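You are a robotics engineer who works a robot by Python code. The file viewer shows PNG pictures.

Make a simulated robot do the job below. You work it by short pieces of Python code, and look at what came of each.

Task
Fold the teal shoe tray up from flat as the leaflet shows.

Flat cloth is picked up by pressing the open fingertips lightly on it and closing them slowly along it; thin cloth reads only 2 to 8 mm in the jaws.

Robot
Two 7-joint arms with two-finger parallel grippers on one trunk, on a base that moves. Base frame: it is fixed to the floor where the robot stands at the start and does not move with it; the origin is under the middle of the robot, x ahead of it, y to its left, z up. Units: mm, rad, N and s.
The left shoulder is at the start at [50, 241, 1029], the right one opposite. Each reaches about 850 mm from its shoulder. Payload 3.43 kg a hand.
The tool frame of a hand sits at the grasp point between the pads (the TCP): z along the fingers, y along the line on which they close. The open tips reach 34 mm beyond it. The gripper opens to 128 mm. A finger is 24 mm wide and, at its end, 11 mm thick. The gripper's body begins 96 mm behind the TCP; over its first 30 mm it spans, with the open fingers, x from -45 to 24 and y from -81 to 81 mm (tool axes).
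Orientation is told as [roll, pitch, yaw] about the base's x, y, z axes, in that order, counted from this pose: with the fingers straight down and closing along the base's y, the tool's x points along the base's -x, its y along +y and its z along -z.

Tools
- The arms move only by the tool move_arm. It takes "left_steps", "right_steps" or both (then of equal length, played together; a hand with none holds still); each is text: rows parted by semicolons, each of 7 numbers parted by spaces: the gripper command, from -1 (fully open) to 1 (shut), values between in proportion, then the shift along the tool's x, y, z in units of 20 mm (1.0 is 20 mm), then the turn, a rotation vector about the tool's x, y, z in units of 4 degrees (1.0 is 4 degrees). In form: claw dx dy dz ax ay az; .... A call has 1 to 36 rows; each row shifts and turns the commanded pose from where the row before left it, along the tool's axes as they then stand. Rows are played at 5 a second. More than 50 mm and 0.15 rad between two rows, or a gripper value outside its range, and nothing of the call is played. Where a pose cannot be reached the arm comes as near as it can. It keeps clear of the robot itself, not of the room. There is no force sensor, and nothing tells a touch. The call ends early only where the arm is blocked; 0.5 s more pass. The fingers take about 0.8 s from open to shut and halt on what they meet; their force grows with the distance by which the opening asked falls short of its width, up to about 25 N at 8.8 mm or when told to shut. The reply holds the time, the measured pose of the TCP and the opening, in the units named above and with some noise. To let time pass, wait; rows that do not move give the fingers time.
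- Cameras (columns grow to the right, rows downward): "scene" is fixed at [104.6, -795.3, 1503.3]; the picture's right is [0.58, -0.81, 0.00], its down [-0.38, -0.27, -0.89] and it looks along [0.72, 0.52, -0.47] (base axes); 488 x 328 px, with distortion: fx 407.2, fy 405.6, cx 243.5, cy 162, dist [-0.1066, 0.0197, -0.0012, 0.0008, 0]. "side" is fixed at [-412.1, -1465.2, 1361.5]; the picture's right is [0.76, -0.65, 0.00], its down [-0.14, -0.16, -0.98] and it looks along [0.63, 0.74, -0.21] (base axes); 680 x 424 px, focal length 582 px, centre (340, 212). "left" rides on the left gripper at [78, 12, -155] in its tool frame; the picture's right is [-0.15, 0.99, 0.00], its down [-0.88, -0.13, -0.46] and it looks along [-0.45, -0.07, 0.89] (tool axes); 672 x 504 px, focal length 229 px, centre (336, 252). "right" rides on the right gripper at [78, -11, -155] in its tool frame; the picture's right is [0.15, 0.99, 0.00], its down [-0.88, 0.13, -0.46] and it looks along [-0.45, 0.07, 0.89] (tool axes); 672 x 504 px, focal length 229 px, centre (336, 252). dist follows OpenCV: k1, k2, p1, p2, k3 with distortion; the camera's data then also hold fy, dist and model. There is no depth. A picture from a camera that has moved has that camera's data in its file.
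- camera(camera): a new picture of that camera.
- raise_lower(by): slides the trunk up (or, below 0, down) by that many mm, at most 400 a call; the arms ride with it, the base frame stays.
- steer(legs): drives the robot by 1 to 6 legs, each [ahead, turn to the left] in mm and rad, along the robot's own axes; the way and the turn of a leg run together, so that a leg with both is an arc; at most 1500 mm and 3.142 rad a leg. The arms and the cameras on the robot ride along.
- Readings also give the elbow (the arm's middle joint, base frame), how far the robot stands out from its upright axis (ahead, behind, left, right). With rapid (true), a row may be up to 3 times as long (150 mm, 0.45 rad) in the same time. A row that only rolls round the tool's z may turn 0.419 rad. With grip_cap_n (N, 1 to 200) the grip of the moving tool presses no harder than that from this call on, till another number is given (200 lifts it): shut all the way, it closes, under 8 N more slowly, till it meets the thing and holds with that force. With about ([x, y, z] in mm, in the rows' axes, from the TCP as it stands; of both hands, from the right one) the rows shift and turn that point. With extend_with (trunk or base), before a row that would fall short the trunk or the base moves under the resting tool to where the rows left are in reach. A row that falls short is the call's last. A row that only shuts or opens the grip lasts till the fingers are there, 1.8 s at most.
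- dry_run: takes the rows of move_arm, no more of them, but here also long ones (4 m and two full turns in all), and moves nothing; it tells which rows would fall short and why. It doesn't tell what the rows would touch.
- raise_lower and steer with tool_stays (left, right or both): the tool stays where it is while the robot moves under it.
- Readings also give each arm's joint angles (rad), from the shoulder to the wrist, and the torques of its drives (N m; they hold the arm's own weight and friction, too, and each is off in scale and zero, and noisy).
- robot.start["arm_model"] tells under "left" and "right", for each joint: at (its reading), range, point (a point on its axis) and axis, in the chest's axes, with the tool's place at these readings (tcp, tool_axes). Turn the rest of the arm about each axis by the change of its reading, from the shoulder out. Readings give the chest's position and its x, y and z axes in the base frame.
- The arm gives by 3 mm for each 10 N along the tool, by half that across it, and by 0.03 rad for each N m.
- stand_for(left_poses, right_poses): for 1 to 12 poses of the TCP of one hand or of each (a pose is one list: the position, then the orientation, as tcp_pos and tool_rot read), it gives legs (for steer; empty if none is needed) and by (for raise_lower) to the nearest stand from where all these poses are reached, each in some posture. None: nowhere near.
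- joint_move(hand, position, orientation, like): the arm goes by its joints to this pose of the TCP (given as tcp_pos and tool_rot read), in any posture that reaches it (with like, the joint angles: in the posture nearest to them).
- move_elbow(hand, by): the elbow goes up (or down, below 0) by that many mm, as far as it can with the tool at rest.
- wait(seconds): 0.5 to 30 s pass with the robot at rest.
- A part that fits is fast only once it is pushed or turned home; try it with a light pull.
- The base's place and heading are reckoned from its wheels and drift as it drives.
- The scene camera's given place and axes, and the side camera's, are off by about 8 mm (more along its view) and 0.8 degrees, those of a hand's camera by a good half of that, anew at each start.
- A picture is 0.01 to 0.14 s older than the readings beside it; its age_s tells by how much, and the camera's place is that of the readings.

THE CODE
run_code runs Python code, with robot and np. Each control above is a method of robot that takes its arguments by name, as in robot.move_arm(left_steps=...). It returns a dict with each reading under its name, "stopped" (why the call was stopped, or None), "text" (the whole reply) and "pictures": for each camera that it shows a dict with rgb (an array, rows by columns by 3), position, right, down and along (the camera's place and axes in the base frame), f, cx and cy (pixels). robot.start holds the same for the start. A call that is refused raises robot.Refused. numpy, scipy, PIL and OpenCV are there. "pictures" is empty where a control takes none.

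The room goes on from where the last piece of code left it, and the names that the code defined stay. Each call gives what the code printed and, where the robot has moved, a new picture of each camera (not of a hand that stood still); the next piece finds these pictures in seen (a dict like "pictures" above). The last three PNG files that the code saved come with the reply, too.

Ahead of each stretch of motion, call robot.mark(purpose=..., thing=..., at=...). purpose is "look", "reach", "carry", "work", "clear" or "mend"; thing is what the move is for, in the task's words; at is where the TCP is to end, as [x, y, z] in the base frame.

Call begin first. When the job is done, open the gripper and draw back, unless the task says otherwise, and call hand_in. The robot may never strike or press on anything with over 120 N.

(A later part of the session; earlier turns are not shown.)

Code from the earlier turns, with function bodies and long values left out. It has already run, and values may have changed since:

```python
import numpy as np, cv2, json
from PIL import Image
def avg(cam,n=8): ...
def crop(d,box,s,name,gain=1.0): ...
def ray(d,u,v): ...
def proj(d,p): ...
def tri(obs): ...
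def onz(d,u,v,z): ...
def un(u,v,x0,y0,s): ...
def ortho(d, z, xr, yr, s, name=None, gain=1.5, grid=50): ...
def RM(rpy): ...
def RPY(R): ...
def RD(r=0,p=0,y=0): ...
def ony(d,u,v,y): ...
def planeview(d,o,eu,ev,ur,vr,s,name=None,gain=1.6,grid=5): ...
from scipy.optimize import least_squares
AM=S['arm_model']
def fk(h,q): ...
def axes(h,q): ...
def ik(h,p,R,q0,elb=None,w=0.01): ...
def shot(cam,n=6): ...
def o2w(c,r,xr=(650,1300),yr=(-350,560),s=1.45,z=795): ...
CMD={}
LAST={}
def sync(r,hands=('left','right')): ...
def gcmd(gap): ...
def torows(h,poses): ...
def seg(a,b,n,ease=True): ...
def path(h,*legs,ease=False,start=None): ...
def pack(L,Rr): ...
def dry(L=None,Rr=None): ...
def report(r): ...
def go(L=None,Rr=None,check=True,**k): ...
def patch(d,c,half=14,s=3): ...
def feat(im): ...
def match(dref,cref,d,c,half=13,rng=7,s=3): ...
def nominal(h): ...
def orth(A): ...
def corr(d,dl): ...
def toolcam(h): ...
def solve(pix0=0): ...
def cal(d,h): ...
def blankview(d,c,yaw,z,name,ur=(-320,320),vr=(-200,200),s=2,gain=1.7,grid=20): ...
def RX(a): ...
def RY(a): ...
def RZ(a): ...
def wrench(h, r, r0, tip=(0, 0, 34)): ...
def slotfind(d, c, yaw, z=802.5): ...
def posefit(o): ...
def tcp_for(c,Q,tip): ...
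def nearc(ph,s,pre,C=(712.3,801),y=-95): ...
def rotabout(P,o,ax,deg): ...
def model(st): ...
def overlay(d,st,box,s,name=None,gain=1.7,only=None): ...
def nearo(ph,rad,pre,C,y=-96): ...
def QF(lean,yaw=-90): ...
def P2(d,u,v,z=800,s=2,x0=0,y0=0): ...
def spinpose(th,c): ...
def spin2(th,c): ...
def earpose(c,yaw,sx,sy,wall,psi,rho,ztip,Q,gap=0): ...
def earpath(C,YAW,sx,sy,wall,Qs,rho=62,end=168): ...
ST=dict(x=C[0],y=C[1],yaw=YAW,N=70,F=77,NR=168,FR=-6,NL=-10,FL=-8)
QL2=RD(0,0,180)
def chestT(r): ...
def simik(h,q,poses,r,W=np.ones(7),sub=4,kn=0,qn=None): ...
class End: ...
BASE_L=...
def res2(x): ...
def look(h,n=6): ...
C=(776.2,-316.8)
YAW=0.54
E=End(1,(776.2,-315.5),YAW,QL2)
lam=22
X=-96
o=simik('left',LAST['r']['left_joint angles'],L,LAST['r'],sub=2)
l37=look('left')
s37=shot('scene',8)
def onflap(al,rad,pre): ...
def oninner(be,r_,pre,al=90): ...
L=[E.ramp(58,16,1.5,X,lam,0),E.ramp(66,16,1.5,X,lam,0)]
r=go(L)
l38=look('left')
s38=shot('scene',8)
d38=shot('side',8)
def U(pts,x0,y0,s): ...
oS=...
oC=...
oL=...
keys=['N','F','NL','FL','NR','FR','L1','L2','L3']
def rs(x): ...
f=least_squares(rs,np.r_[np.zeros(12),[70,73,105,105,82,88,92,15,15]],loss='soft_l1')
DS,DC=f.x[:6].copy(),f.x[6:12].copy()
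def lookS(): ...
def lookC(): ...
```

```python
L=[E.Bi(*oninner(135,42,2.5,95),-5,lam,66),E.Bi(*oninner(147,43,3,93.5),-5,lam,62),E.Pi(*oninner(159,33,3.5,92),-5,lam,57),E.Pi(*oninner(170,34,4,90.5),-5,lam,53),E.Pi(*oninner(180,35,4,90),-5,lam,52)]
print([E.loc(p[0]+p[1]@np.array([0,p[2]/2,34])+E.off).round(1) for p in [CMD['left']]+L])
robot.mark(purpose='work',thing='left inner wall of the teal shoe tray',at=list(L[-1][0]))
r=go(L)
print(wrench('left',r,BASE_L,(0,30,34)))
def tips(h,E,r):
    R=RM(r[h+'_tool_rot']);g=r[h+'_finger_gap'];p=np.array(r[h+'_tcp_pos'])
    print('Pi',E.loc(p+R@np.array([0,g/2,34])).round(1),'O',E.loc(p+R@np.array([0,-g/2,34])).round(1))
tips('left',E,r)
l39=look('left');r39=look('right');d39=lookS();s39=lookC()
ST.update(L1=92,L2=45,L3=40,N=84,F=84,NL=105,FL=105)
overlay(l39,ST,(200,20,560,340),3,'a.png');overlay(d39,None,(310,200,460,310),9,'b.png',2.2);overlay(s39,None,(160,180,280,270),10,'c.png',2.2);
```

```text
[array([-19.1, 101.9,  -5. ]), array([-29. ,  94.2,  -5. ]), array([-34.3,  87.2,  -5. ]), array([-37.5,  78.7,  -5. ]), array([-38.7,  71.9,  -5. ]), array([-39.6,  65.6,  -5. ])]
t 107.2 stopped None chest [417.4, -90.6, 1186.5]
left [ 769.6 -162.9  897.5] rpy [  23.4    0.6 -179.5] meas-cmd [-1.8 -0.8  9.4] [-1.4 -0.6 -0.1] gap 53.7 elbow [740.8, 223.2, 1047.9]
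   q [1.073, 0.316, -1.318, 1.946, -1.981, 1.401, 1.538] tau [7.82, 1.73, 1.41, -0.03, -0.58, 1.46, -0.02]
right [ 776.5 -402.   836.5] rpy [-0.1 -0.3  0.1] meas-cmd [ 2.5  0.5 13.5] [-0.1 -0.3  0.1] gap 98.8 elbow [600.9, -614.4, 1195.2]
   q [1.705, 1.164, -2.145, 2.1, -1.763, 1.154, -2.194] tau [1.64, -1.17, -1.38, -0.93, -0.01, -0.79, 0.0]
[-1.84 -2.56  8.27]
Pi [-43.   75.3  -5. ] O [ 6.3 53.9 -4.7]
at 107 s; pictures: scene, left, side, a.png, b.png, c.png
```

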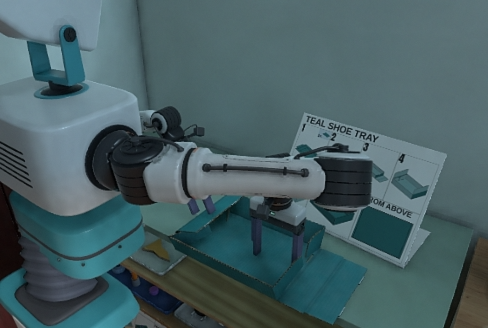

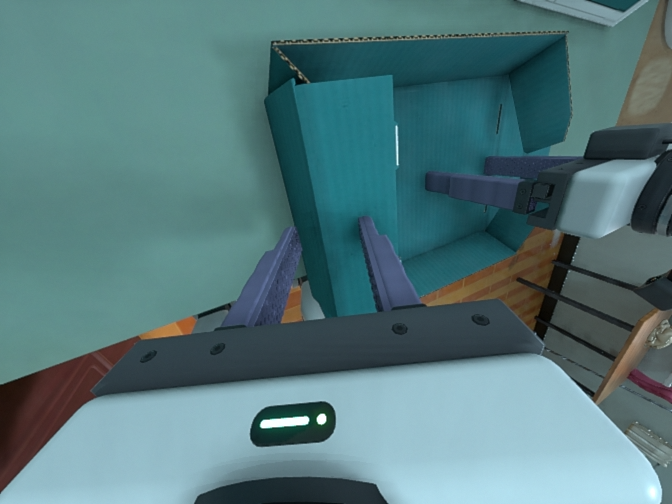

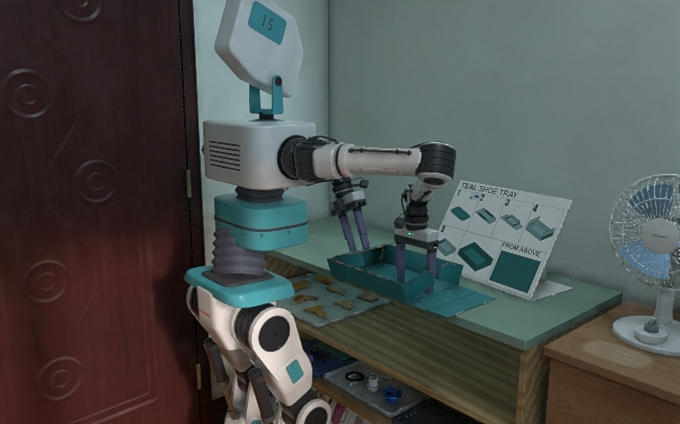

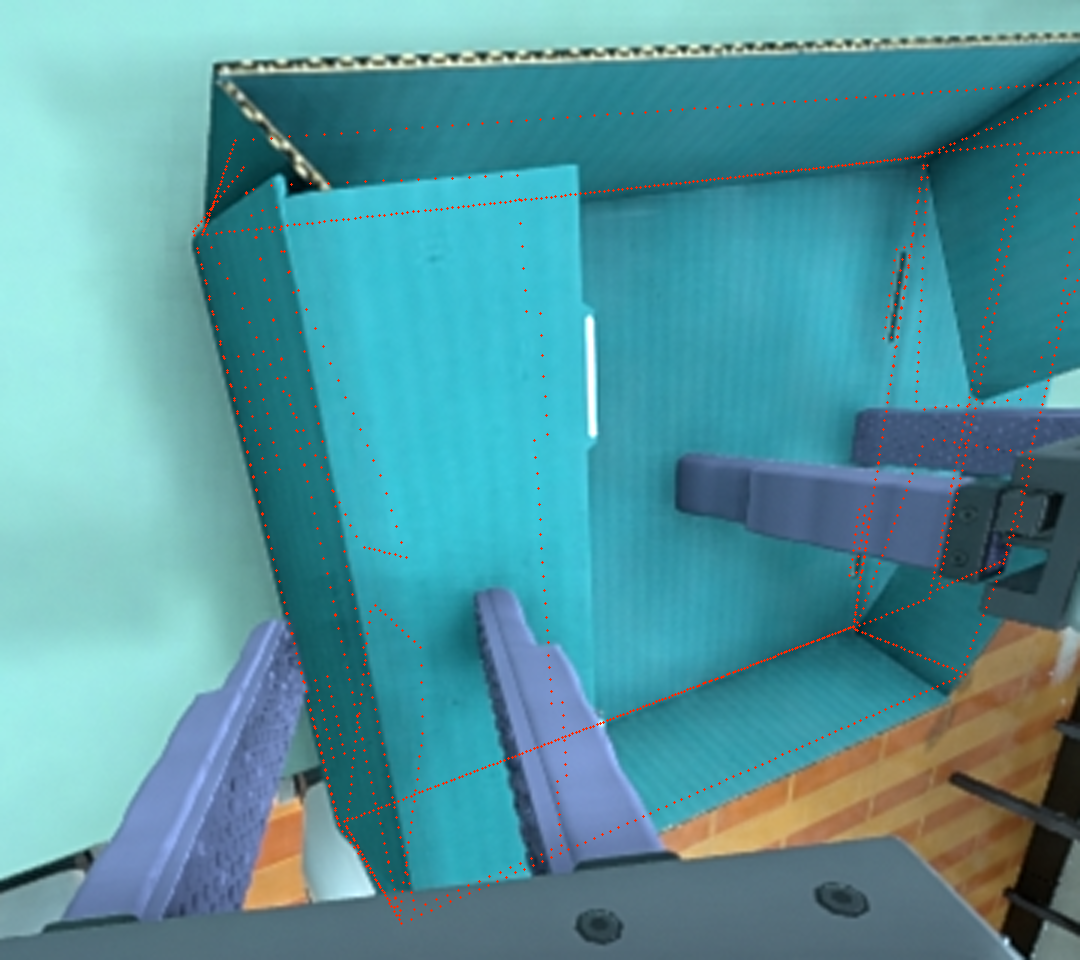

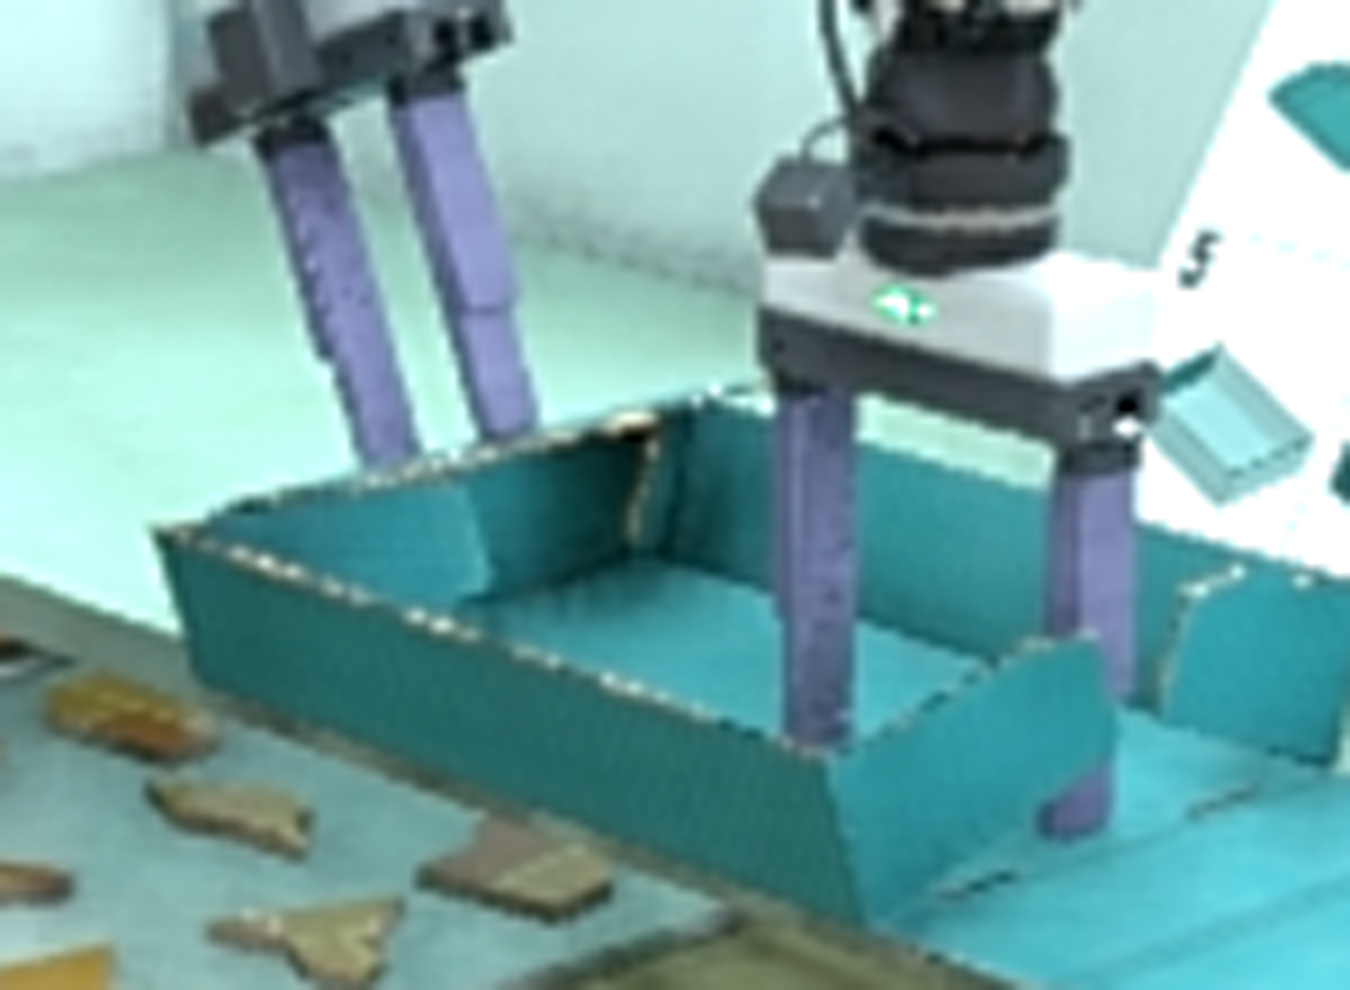

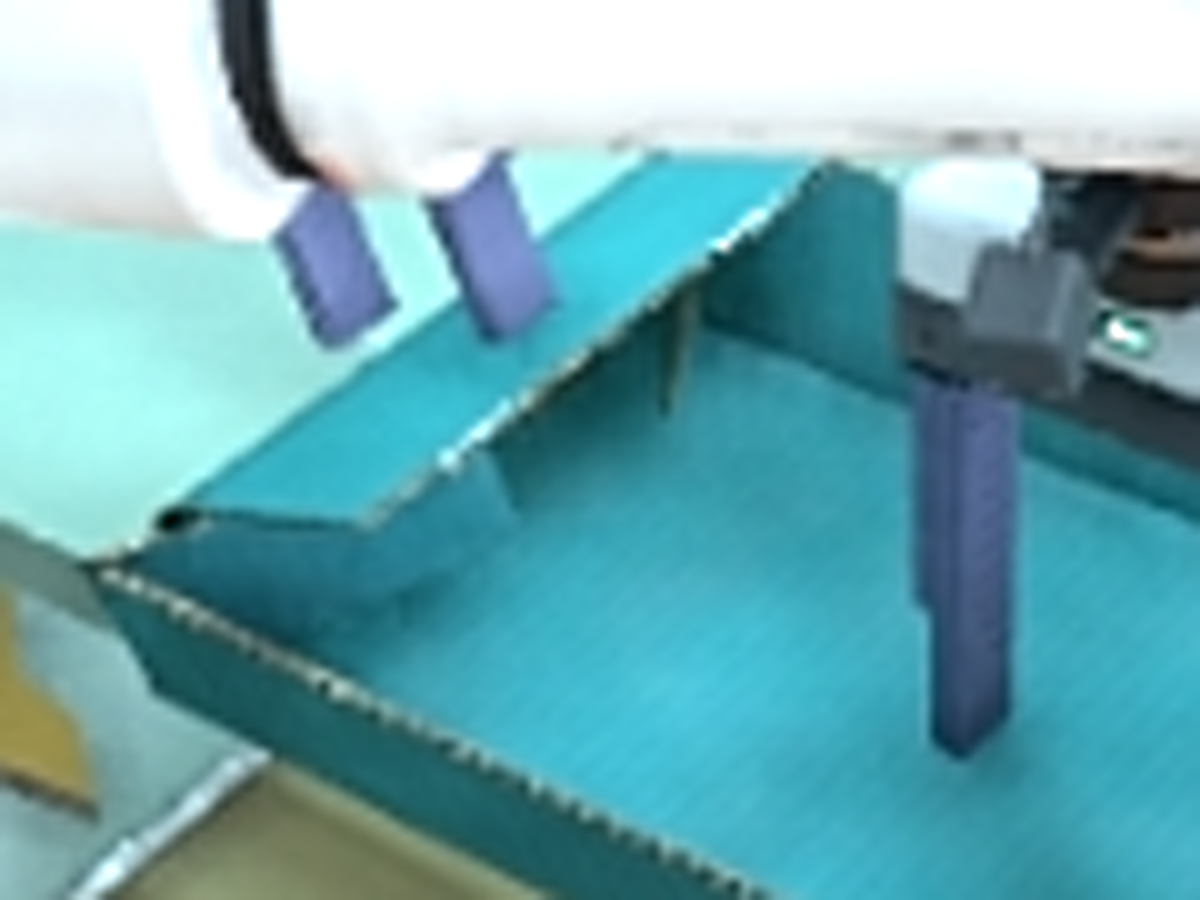

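```python
def fitst(views,keys,st0,pri=None):
    def rs(x):
        st=dict(st0,**dict(zip(keys,x)));M=model(st);out=[]
        for d,o,w in views:
            for k,i,uv in o: out+=list((proj(d,M[k][i])[0]-uv)/w)
        out+=list((x-np.array([st0.get(k,0) for k in keys]))/60)
        return np.array(out)
    f=least_squares(rs,np.array([st0.get(k,0) for k in keys],float),loss='soft_l1')
    st=dict(st0,**dict(zip(keys,f.x)));print('cost %.1f'%f.cost,dict(zip(keys,f.x.round(1).tolist())));return st
oL=U([('F',2,216,68),('L1',2,279,177),('L3',1,290,196),('L3',2,577,165),('floor',2,195,240)],200,20,3)
oS=U([('N',2,155,530),('NL',2,492,580),('FL',2,636,538),('N',1,832,758)],310,200,9)
oC=U([('N',2,85,565),('L1',3,160,517),('L3',11,362,524),('L3',2,830,162),('NL',2,517,520),('FL',2,665,405)],160,180,10)
ST=fitst([(l39,oL,1.2),(d39,oS,.5),(s39,oC,.5)],['N','F','NL','FL','L1','L2','L3'],dict(ST,L1=102,L2=35,L3=35,N=72,F=72,NL=120,FL=120))
M=model(ST)
for k in('NL','FL'): print(k,np.array([E.loc(p+np.array([0,0,2.1])) for p in M[k][[2,3,4]]]).round(0).tolist())
print('inner',np.array([E.loc(p+np.array([0,0,2.1])) for p in [M['L1'][2],M['L3'][1],M['L3'][2]]]).round(0).tolist())
overlay(l39,ST,(200,20,560,340),3,'a.png');overlay(d39,ST,(310,200,460,310),9,'b.png',2.2);overlay(s39,ST,(160,180,280,270),10,'c.png',2.2);
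```

```text
cost 22.8 {'N': 70.5, 'F': 70.8, 'NL': 124.4, 'FL': 125.8, 'L1': 99.1, 'L2': 19.0, 'L3': 47.2}
NL [[-61.0, 35.0, -31.0], [-61.0, 72.0, -44.0], [-47.0, 74.0, -68.0]]
FL [[-63.0, 34.0, 32.0], [-63.0, 71.0, 45.0], [-48.0, 73.0, 68.0]]
inner [[-11.0, 63.0, 110.0], [-14.0, 68.0, 106.0], [-72.0, 84.0, 103.0]]
at 107 s; pictures: a.png, b.png, c.png
```

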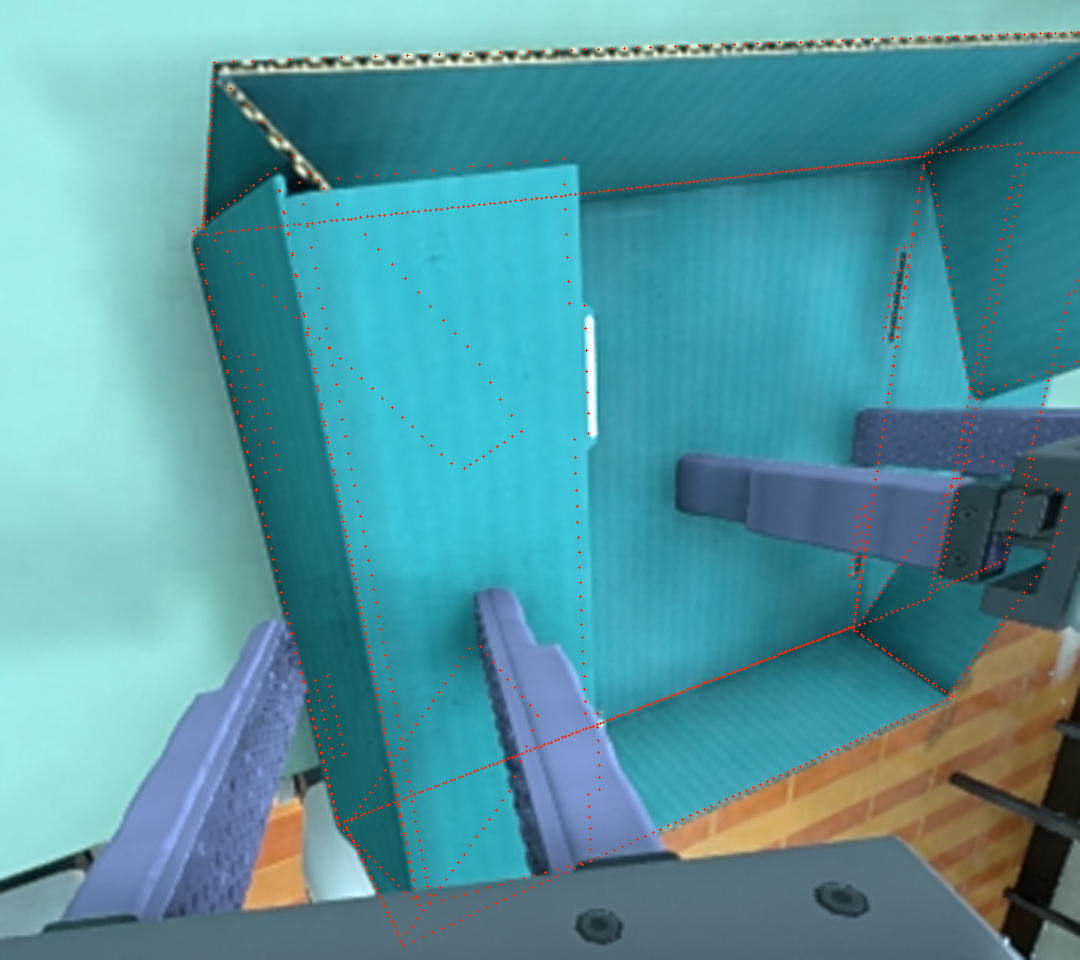

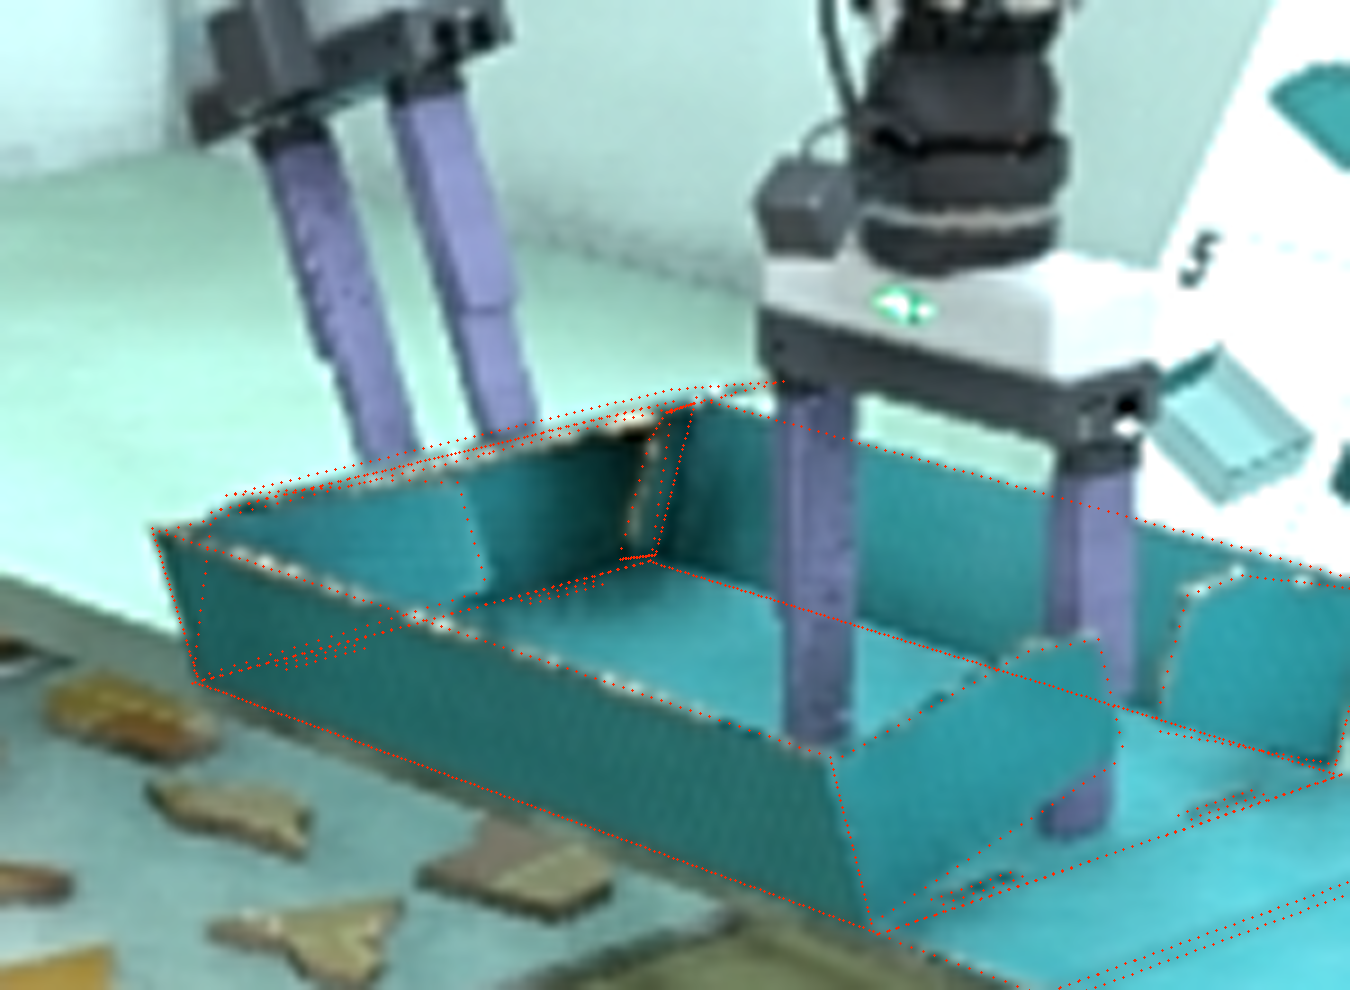

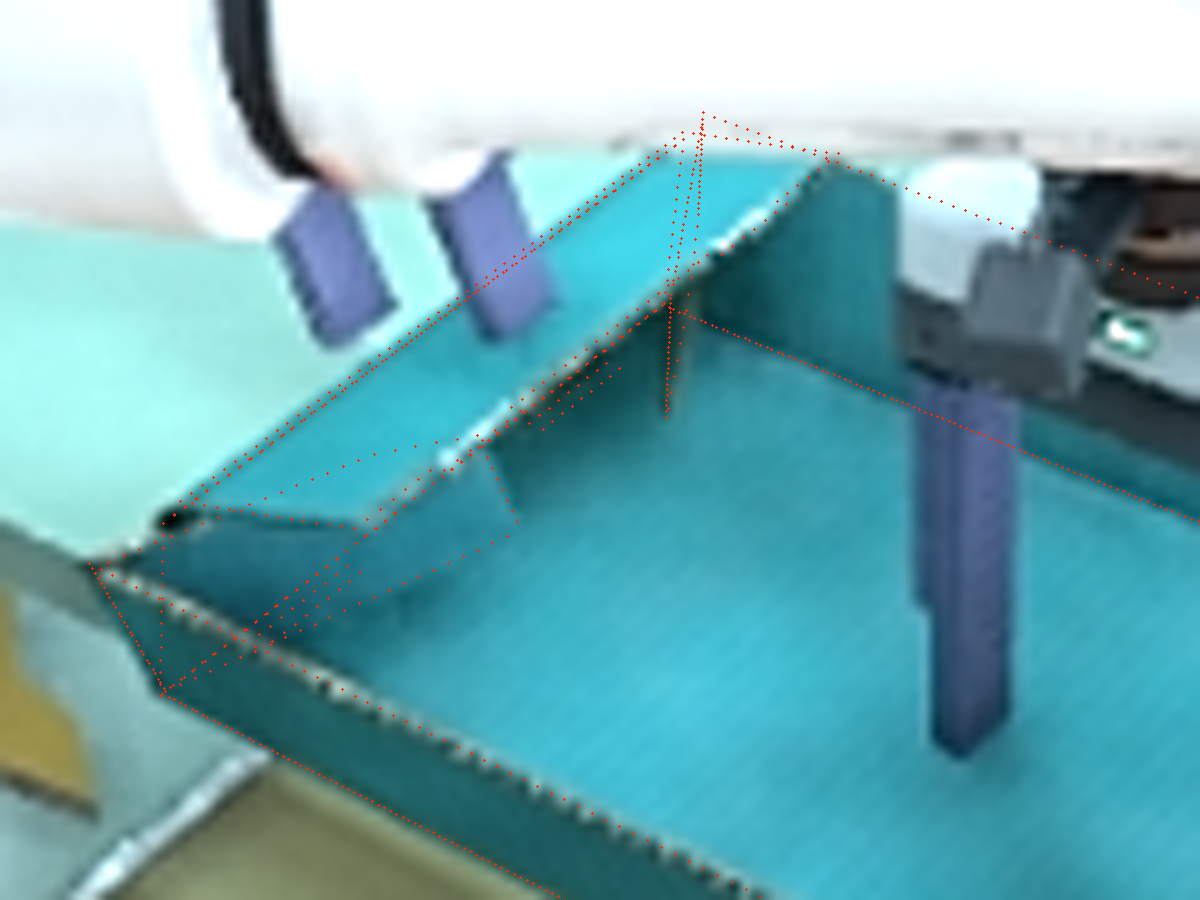

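```python
dS=lookS();dC=lookC();dL=look('left');dR=look('right')
a=overlay(dS,None,(310,200,460,310),6,None,1.5);b=overlay(dC,None,(150,160,380,328),4,None,1.5)
print(a.shape,b.shape)
H=max(a.shape[0],b.shape[0]);pad=lambda im:np.pad(im,((0,H-im.shape[0]),(0,0),(0,0)))
Image.fromarray(np.hstack([pad(a),pad(b)])).save('a.png')
overlay(dL,None,(0,0,672,504),2,'l.png',1.4);overlay(dR,None,(0,0,672,504),2,'r.png',1.4)
import os;print(os.getcwd())
```

```text
(660, 900, 3) (672, 920, 3)
/workdir/runs/start0
at 107 s; pictures: a.png, l.png, r.png
```

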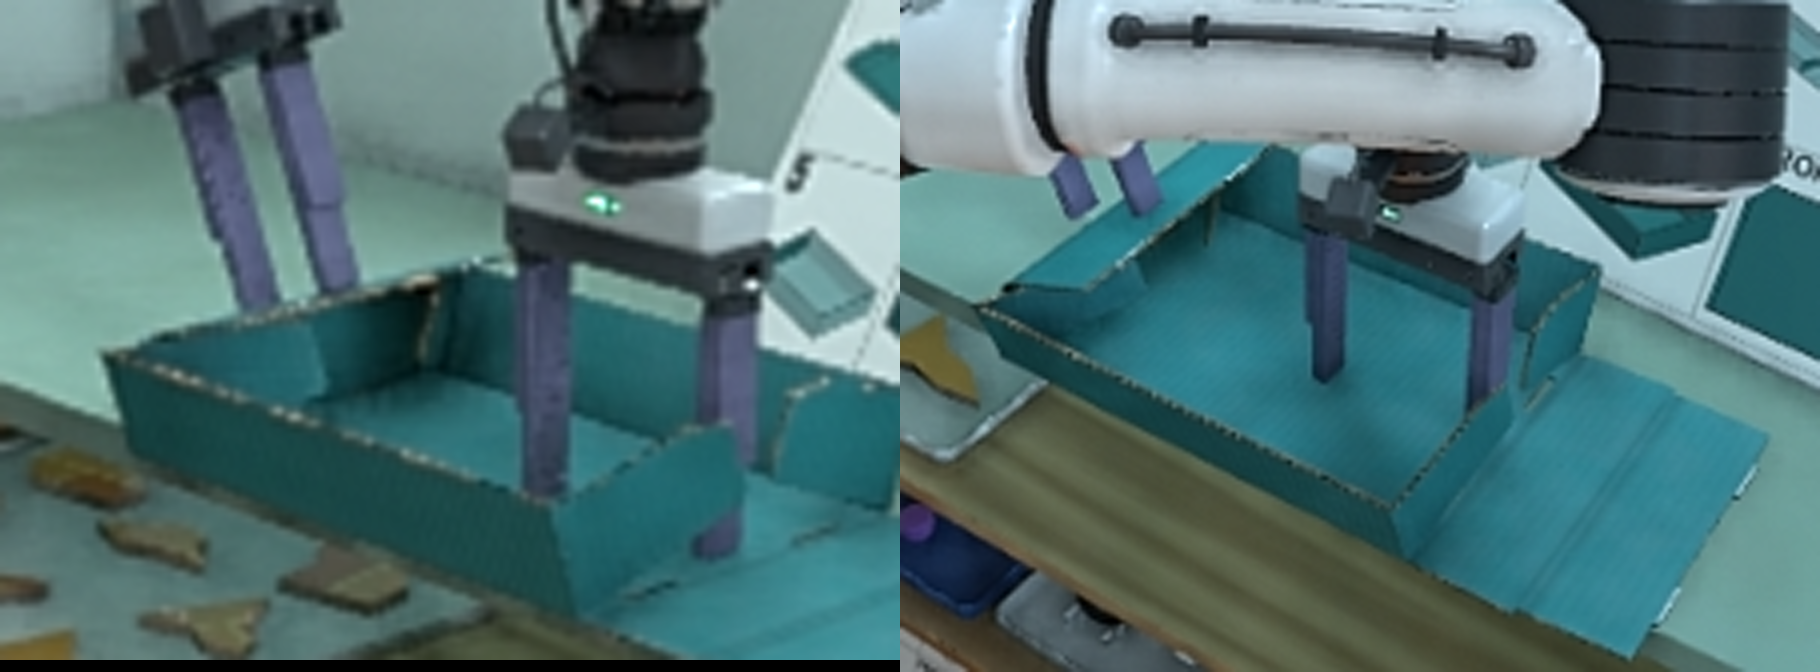

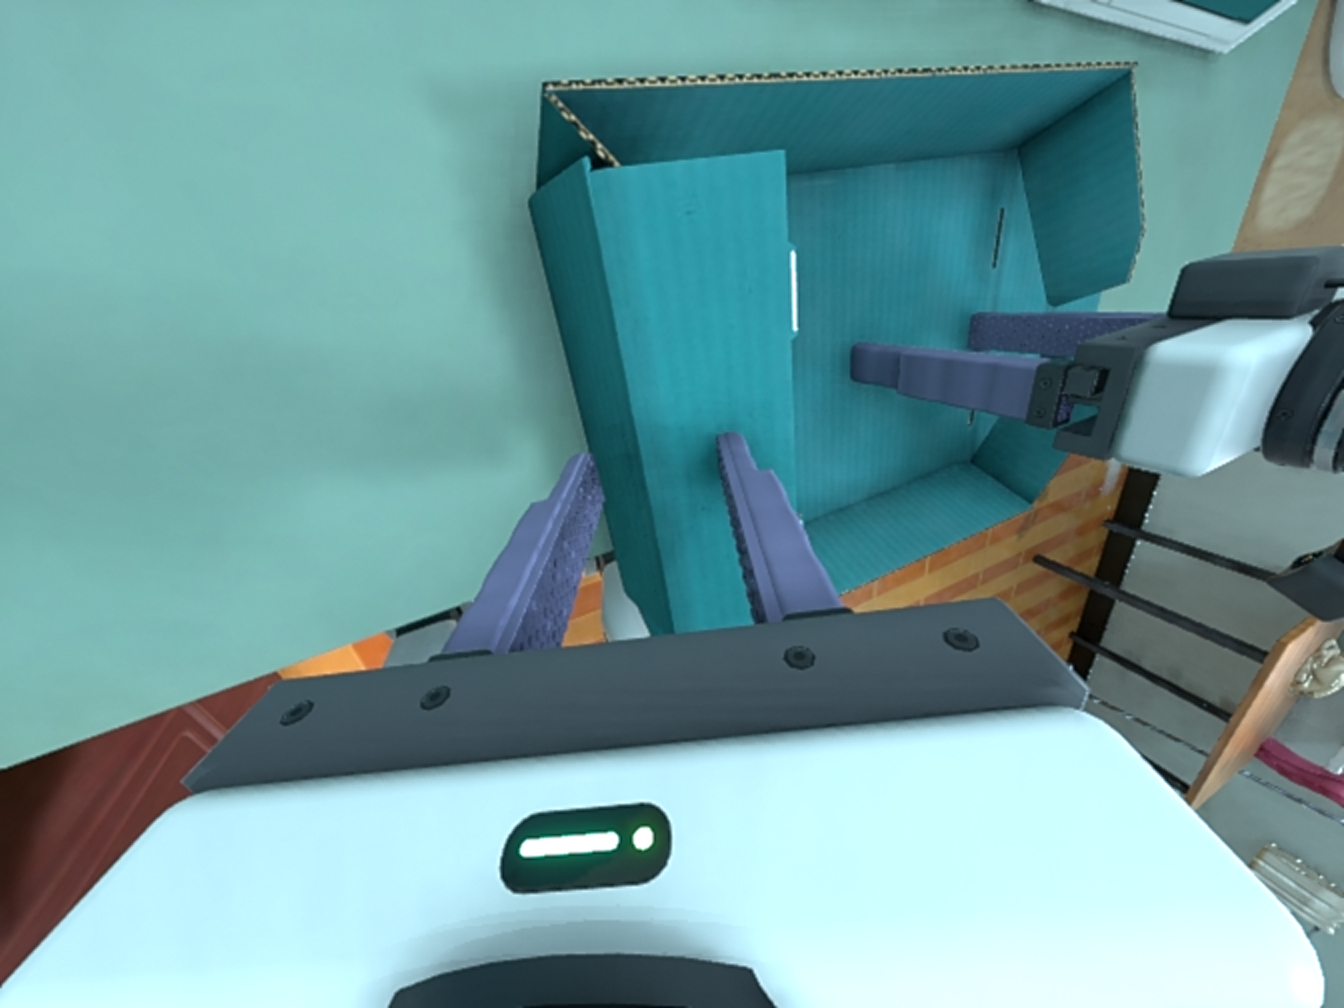

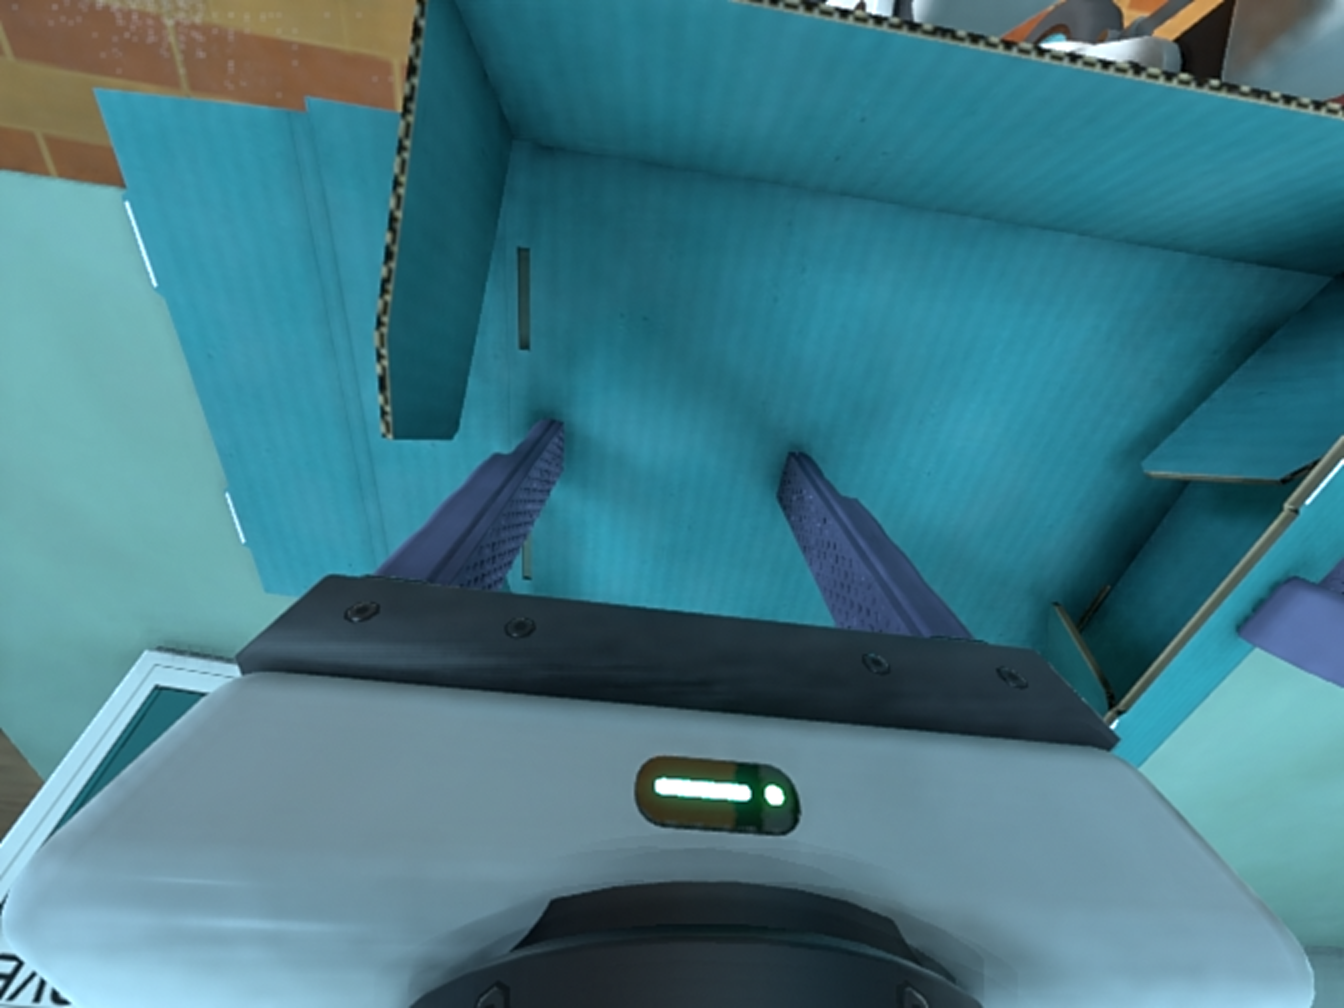

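```python
r=LAST['r']
print({k:np.round(r[k],2).tolist() for k in r if k.startswith('right_') or k.startswith('left_')})
print(np.array(AM['right']['range']).round(2).tolist())
M=model(ST);print(M['NR'].round(1),M['FR'].round(1))
def rpath(sg):
    out=[]
    n=12
    for i in range(1,n+1):
        t=i/n
        yaw=sg*90*min(1,i/11)+0.54*t
        z=np.interp(i,[0,1,2,3,4,5,6,7,9,12],[823,836,856,878,900,918,930,936,936,924])
        y=np.interp(i,[0,2,5,6,7,8,9,10,11,12],[-402.5,-400,-400,-405,-418,-436,-454,-468,-476,-479])
        out.append([np.array([774+3.7*t,y,z]),RD(0,0,yaw),100])
    return out
for sg in(1,-1):
    ps=rpath(sg);print(sg);dry(None,ps)
    o=simik('right',r['right_joint angles'],ps,r);print(o[-1][0].round(2),o[-1][1].round(0))
```

```text
{'left_tcp_pos': [769.6, -162.9, 897.5], 'left_tool_rot': [0.41, 0.01, -3.13], 'left_finger_gap': 53.7, 'left_joint angles': [1.07, 0.32, -1.32, 1.95, -1.98, 1.4, 1.54], 'left_joint torques': [7.82, 1.73, 1.41, -0.03, -0.58, 1.46, -0.02], 'left_elbow': [740.8, 223.2, 1047.9], 'right_tcp_pos': [776.5, -402.0, 836.5], 'right_tool_rot': [-0.0, -0.01, 0.0], 'right_finger_gap': 98.8, 'right_joint angles': [1.7, 1.16, -2.14, 2.1, -1.76, 1.15, -2.19], 'right_joint torques': [1.64, -1.17, -1.38, -0.93, -0.01, -0.79, 0.0], 'right_elbow': [600.9, -614.4, 1195.2]}
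[[-1.15, 2.97], [-0.4, 2.57], [-2.57, 2.57], [0.03, 2.51], [-2.86, 2.86], [-2.01, 2.01], [-3.0, 3.0]]
[[ 667.7 -472.1  802.4]
 [ 760.2 -485.1  835.1]
 [ 762.6 -485.7  840.2]
 [ 749.6 -485.8  877. ]
 [ 722.  -482.4  877.8]
 [ 648.5 -472.3  856.6]] [[ 887.6 -470.1  802.4]
 [ 794.3 -474.3  835. ]
 [ 791.8 -474.4  840.1]
 [ 804.6 -474.3  876.9]
 [ 832.5 -473.2  877.8]
 [ 906.6 -469.9  856.7]]
1
right hand would fall short: row 6, 7, 8, 9, 10, 11 (row 6: joint 7 at its end (1 is at the shoulder); short by 8.0 mm and 0.087 rad; another posture of the arm reaches the last pose; with extend_with the robot looks for a place from which the rows are in reach)
[ 1.85  0.98 -2.17  2.51 -1.86  1.3  -3.  ] [ 644. -583. 1228.]
-1
every row is in reach
[ 1.91  1.42 -2.03  2.07 -1.58  1.44 -0.95] [ 525. -637. 1201.]
at 107 s; pictures: scene, side
```

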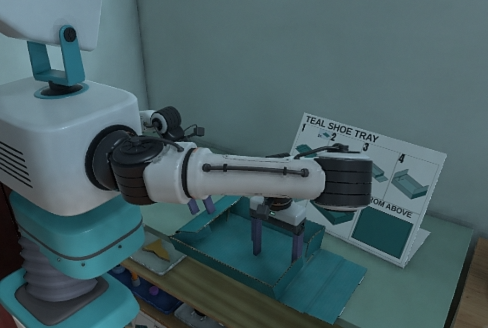

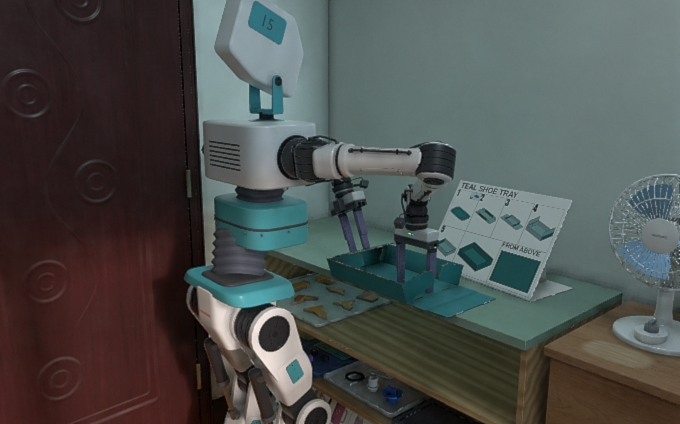

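```python
tg=E.Pi(-26,66.5,-5,22,52)
robot.mark(purpose='work',thing='left end wall of the teal shoe tray',at=tg[0].round(0).tolist())
r=go(path('left',(*tg,4)))
tips('left',E,r);print(wrench('left',r,BASE_L,(0,26,34)).round(1))
def views(nm='a.png'):
    global dS,dC,dL,dR
    dS=lookS();dC=lookC();dL=look('left');dR=look('right')
    a=overlay(dS,None,(310,200,460,310),6,None,1.5);b=overlay(dC,None,(150,160,380,328),4,None,1.5)
    H=max(a.shape[0],b.shape[0]);pad=lambda im:np.pad(im,((0,H-im.shape[0]),(0,0),(0,0)))
    Image.fromarray(np.hstack([pad(a),pad(b)])).save(nm)
    overlay(dL,None,(0,0,672,400),2,'l.png',1.4);overlay(dR,None,(0,0,672,400),2,'r.png',1.4)
views()
```

```text
t 108.4 stopped None chest [417.7, -89.1, 1189.5]
left [ 769.5 -148.   896.3] rpy [  23.4    0.6 -179.4] meas-cmd [-1.8  0.5  7.3] [-1.4 -0.6  0.1] gap 53.7 elbow [735.9, 239.9, 1051.1]
   q [1.075, 0.363, -1.325, 1.979, -1.97, 1.388, 1.531] tau [8.25, 1.61, 2.07, 0.99, -0.04, 1.44, 0.0]
right [ 776.6 -402.   836.5] rpy [ 0.  -0.2  0.3] meas-cmd [ 2.6  0.5 13.5] [ 0.  -0.2  0.3] gap 98.8 elbow [603.2, -615.5, 1196.6]
   q [1.703, 1.162, -2.147, 2.098, -1.766, 1.15, -2.194] tau [1.45, -1.35, -1.44, -1.46, -0.07, -0.83, -0.01]
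Pi [-28.1  74.1  -4.9] O [21.2 52.7 -4.7]
[ 0.2 -4.5  4.7]
at 108 s; pictures: scene, left, side, a.png, l.png, r.png
```

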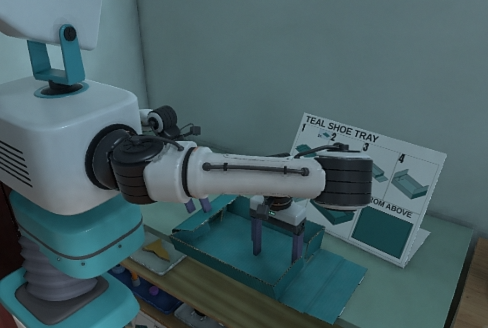

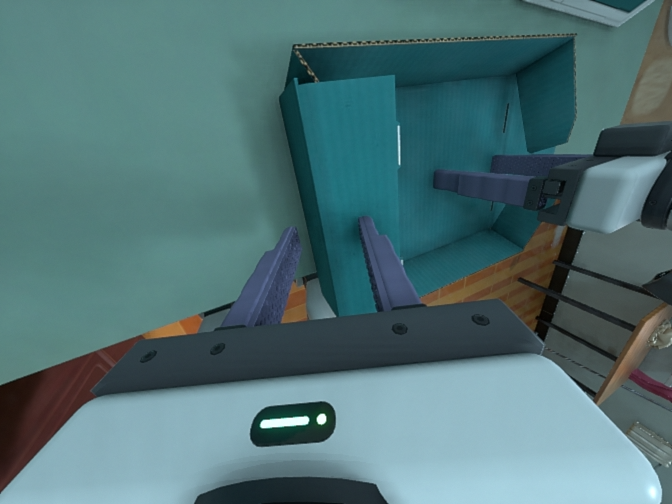

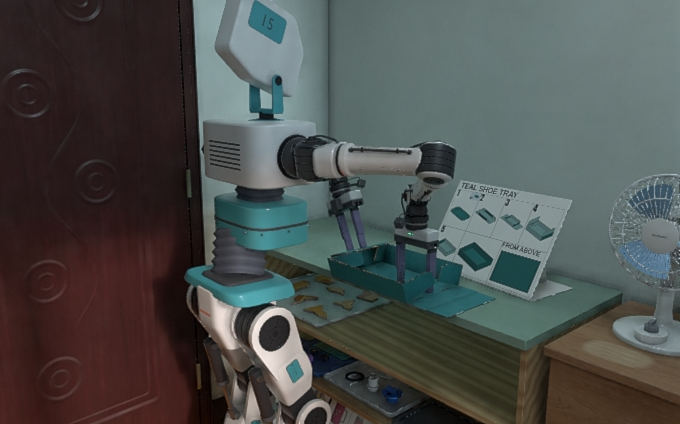

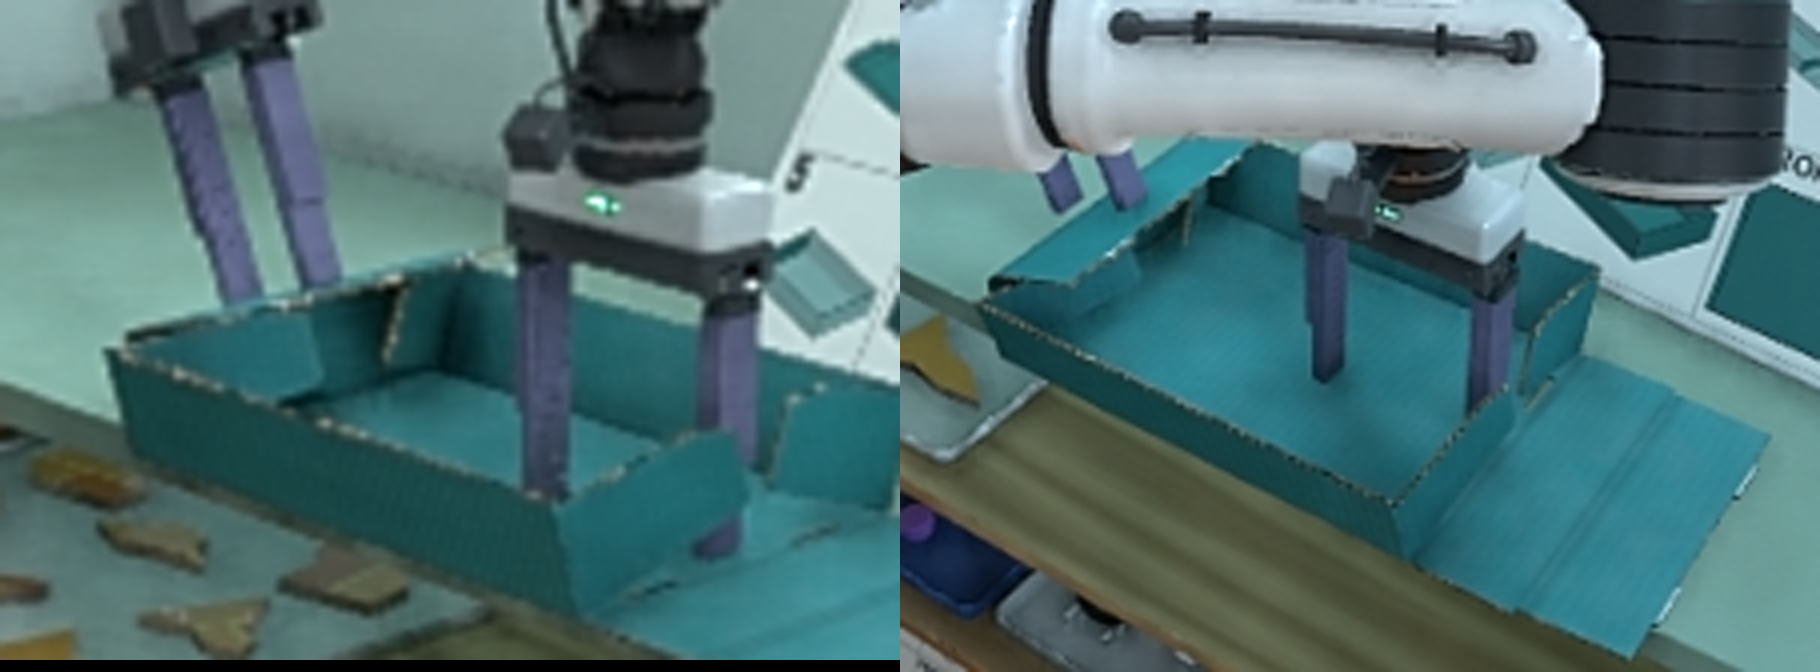

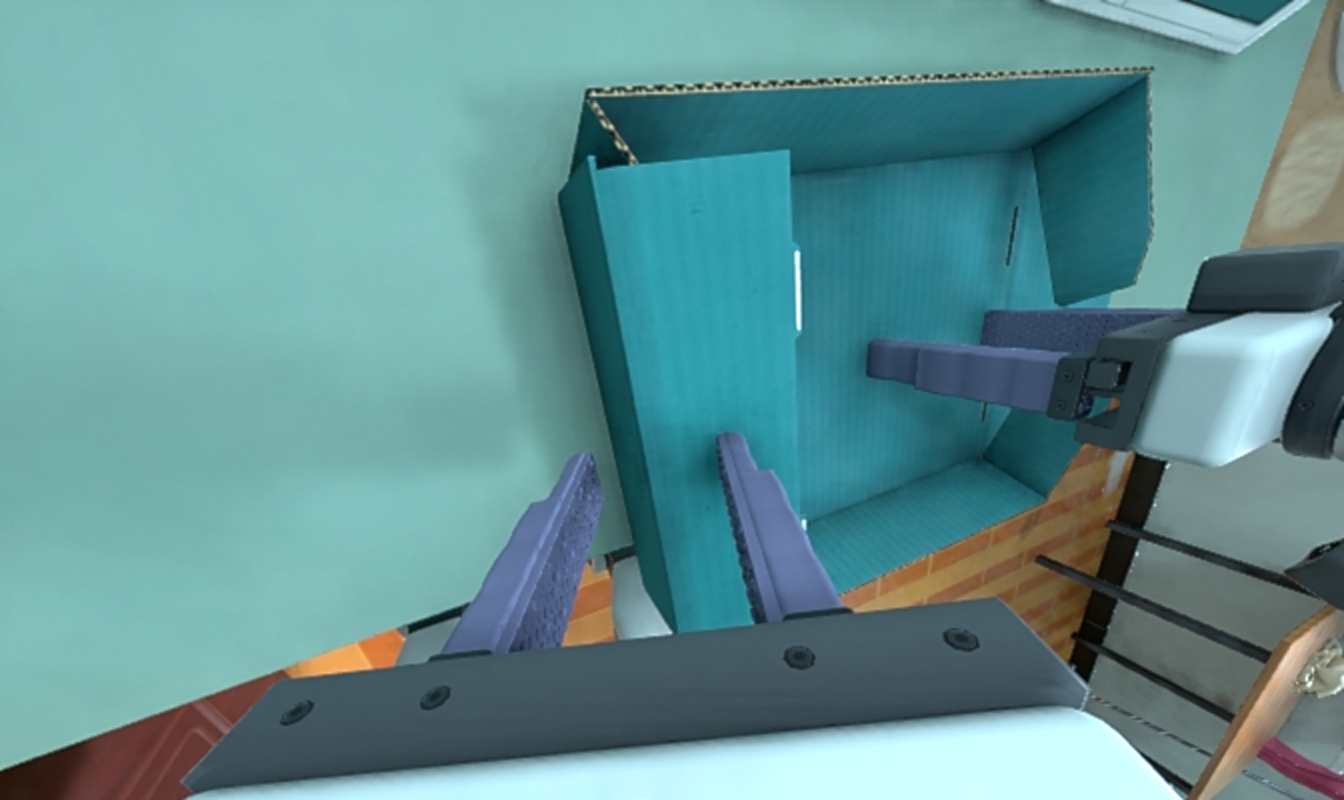

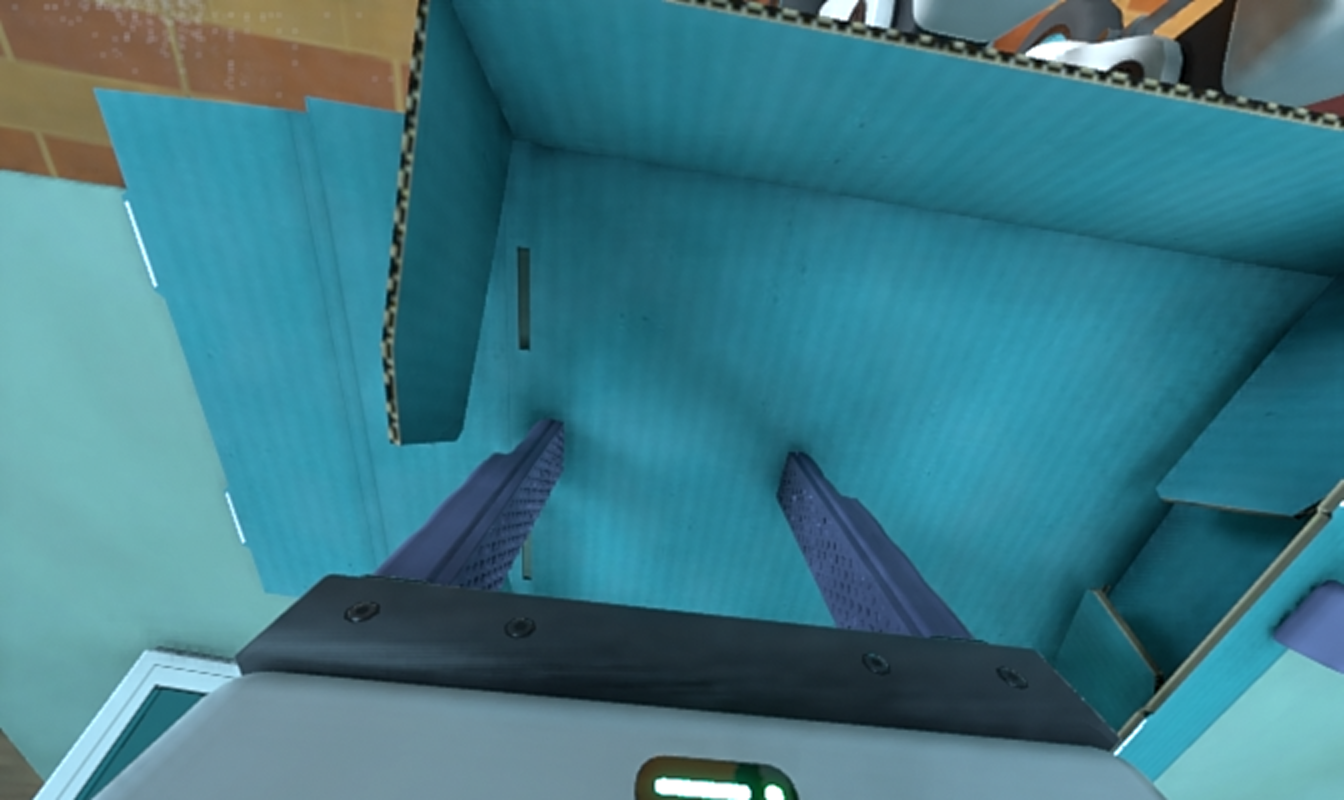

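```python
oL=U([('F',1,1153,68),('F',2,590,92),('L1',2,593,158),('L1',1,560,197),('L3',1,598,167),('L3',2,789,151),('L3',4,797,251),('L3',5,798,331),('FR',3,1135,285),('FR',4,1151,232),('FR',2,1062,304)],0,0,2)
oR=U([('NL',2,1160,497),('NL',3,1297,516),('FL',2,1099,591),('FL',3,1158,678),('NR',3,395,442),('NR',4,388,342),('NR',2,457,440)],0,0,2)
ST=fitst([(dL,oL,1.0),(dR,oR,1.0)],['N','F','NL','FL','NR','FR','L1','L2','L3'],ST)
overlay(dL,ST,(200,0,672,330),3,'l.png',1.4);overlay(dR,ST,(0,0,672,400),2,'r.png',1.4)
M=model(ST)
for k in('NL','FL'): print(k,[E.loc(p+[0,0,2.1]).round(0).tolist() for p in M[k]])
print([E.loc(p+[0,0,2.1]).round(0).tolist() for p in M['L3'][[0,2]]])
print(M['NR'][3:5].round(1),M['FR'][3:5].round(1))
```

```text
cost 21.2 {'N': 74.0, 'F': 73.2, 'NL': 117.9, 'FL': 118.3, 'NR': 83.0, 'FR': 86.7, 'L1': 90.0, 'L2': 3.5, 'L3': 69.5}
NL [[-3.0, 3.0, -110.0], [-49.0, 27.0, -26.0], [-51.0, 32.0, -23.0], [-51.0, 69.0, -34.0], [-39.0, 73.0, -59.0], [-3.0, 58.0, -126.0]]
FL [[-3.0, 3.0, 110.0], [-50.0, 28.0, 26.0], [-52.0, 33.0, 24.0], [-52.0, 70.0, 35.0], [-40.0, 73.0, 60.0], [-3.0, 58.0, 127.0]]
[[-1.0, 70.0, -106.0], [-58.0, 88.0, 103.0]]
[[ 754.4 -483.8  871.9]
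 [ 726.8 -480.9  874.5]] [[ 801.6 -476.8  873.4]
 [ 829.4 -475.   875.5]]
at 108 s; pictures: l.png, r.png
```

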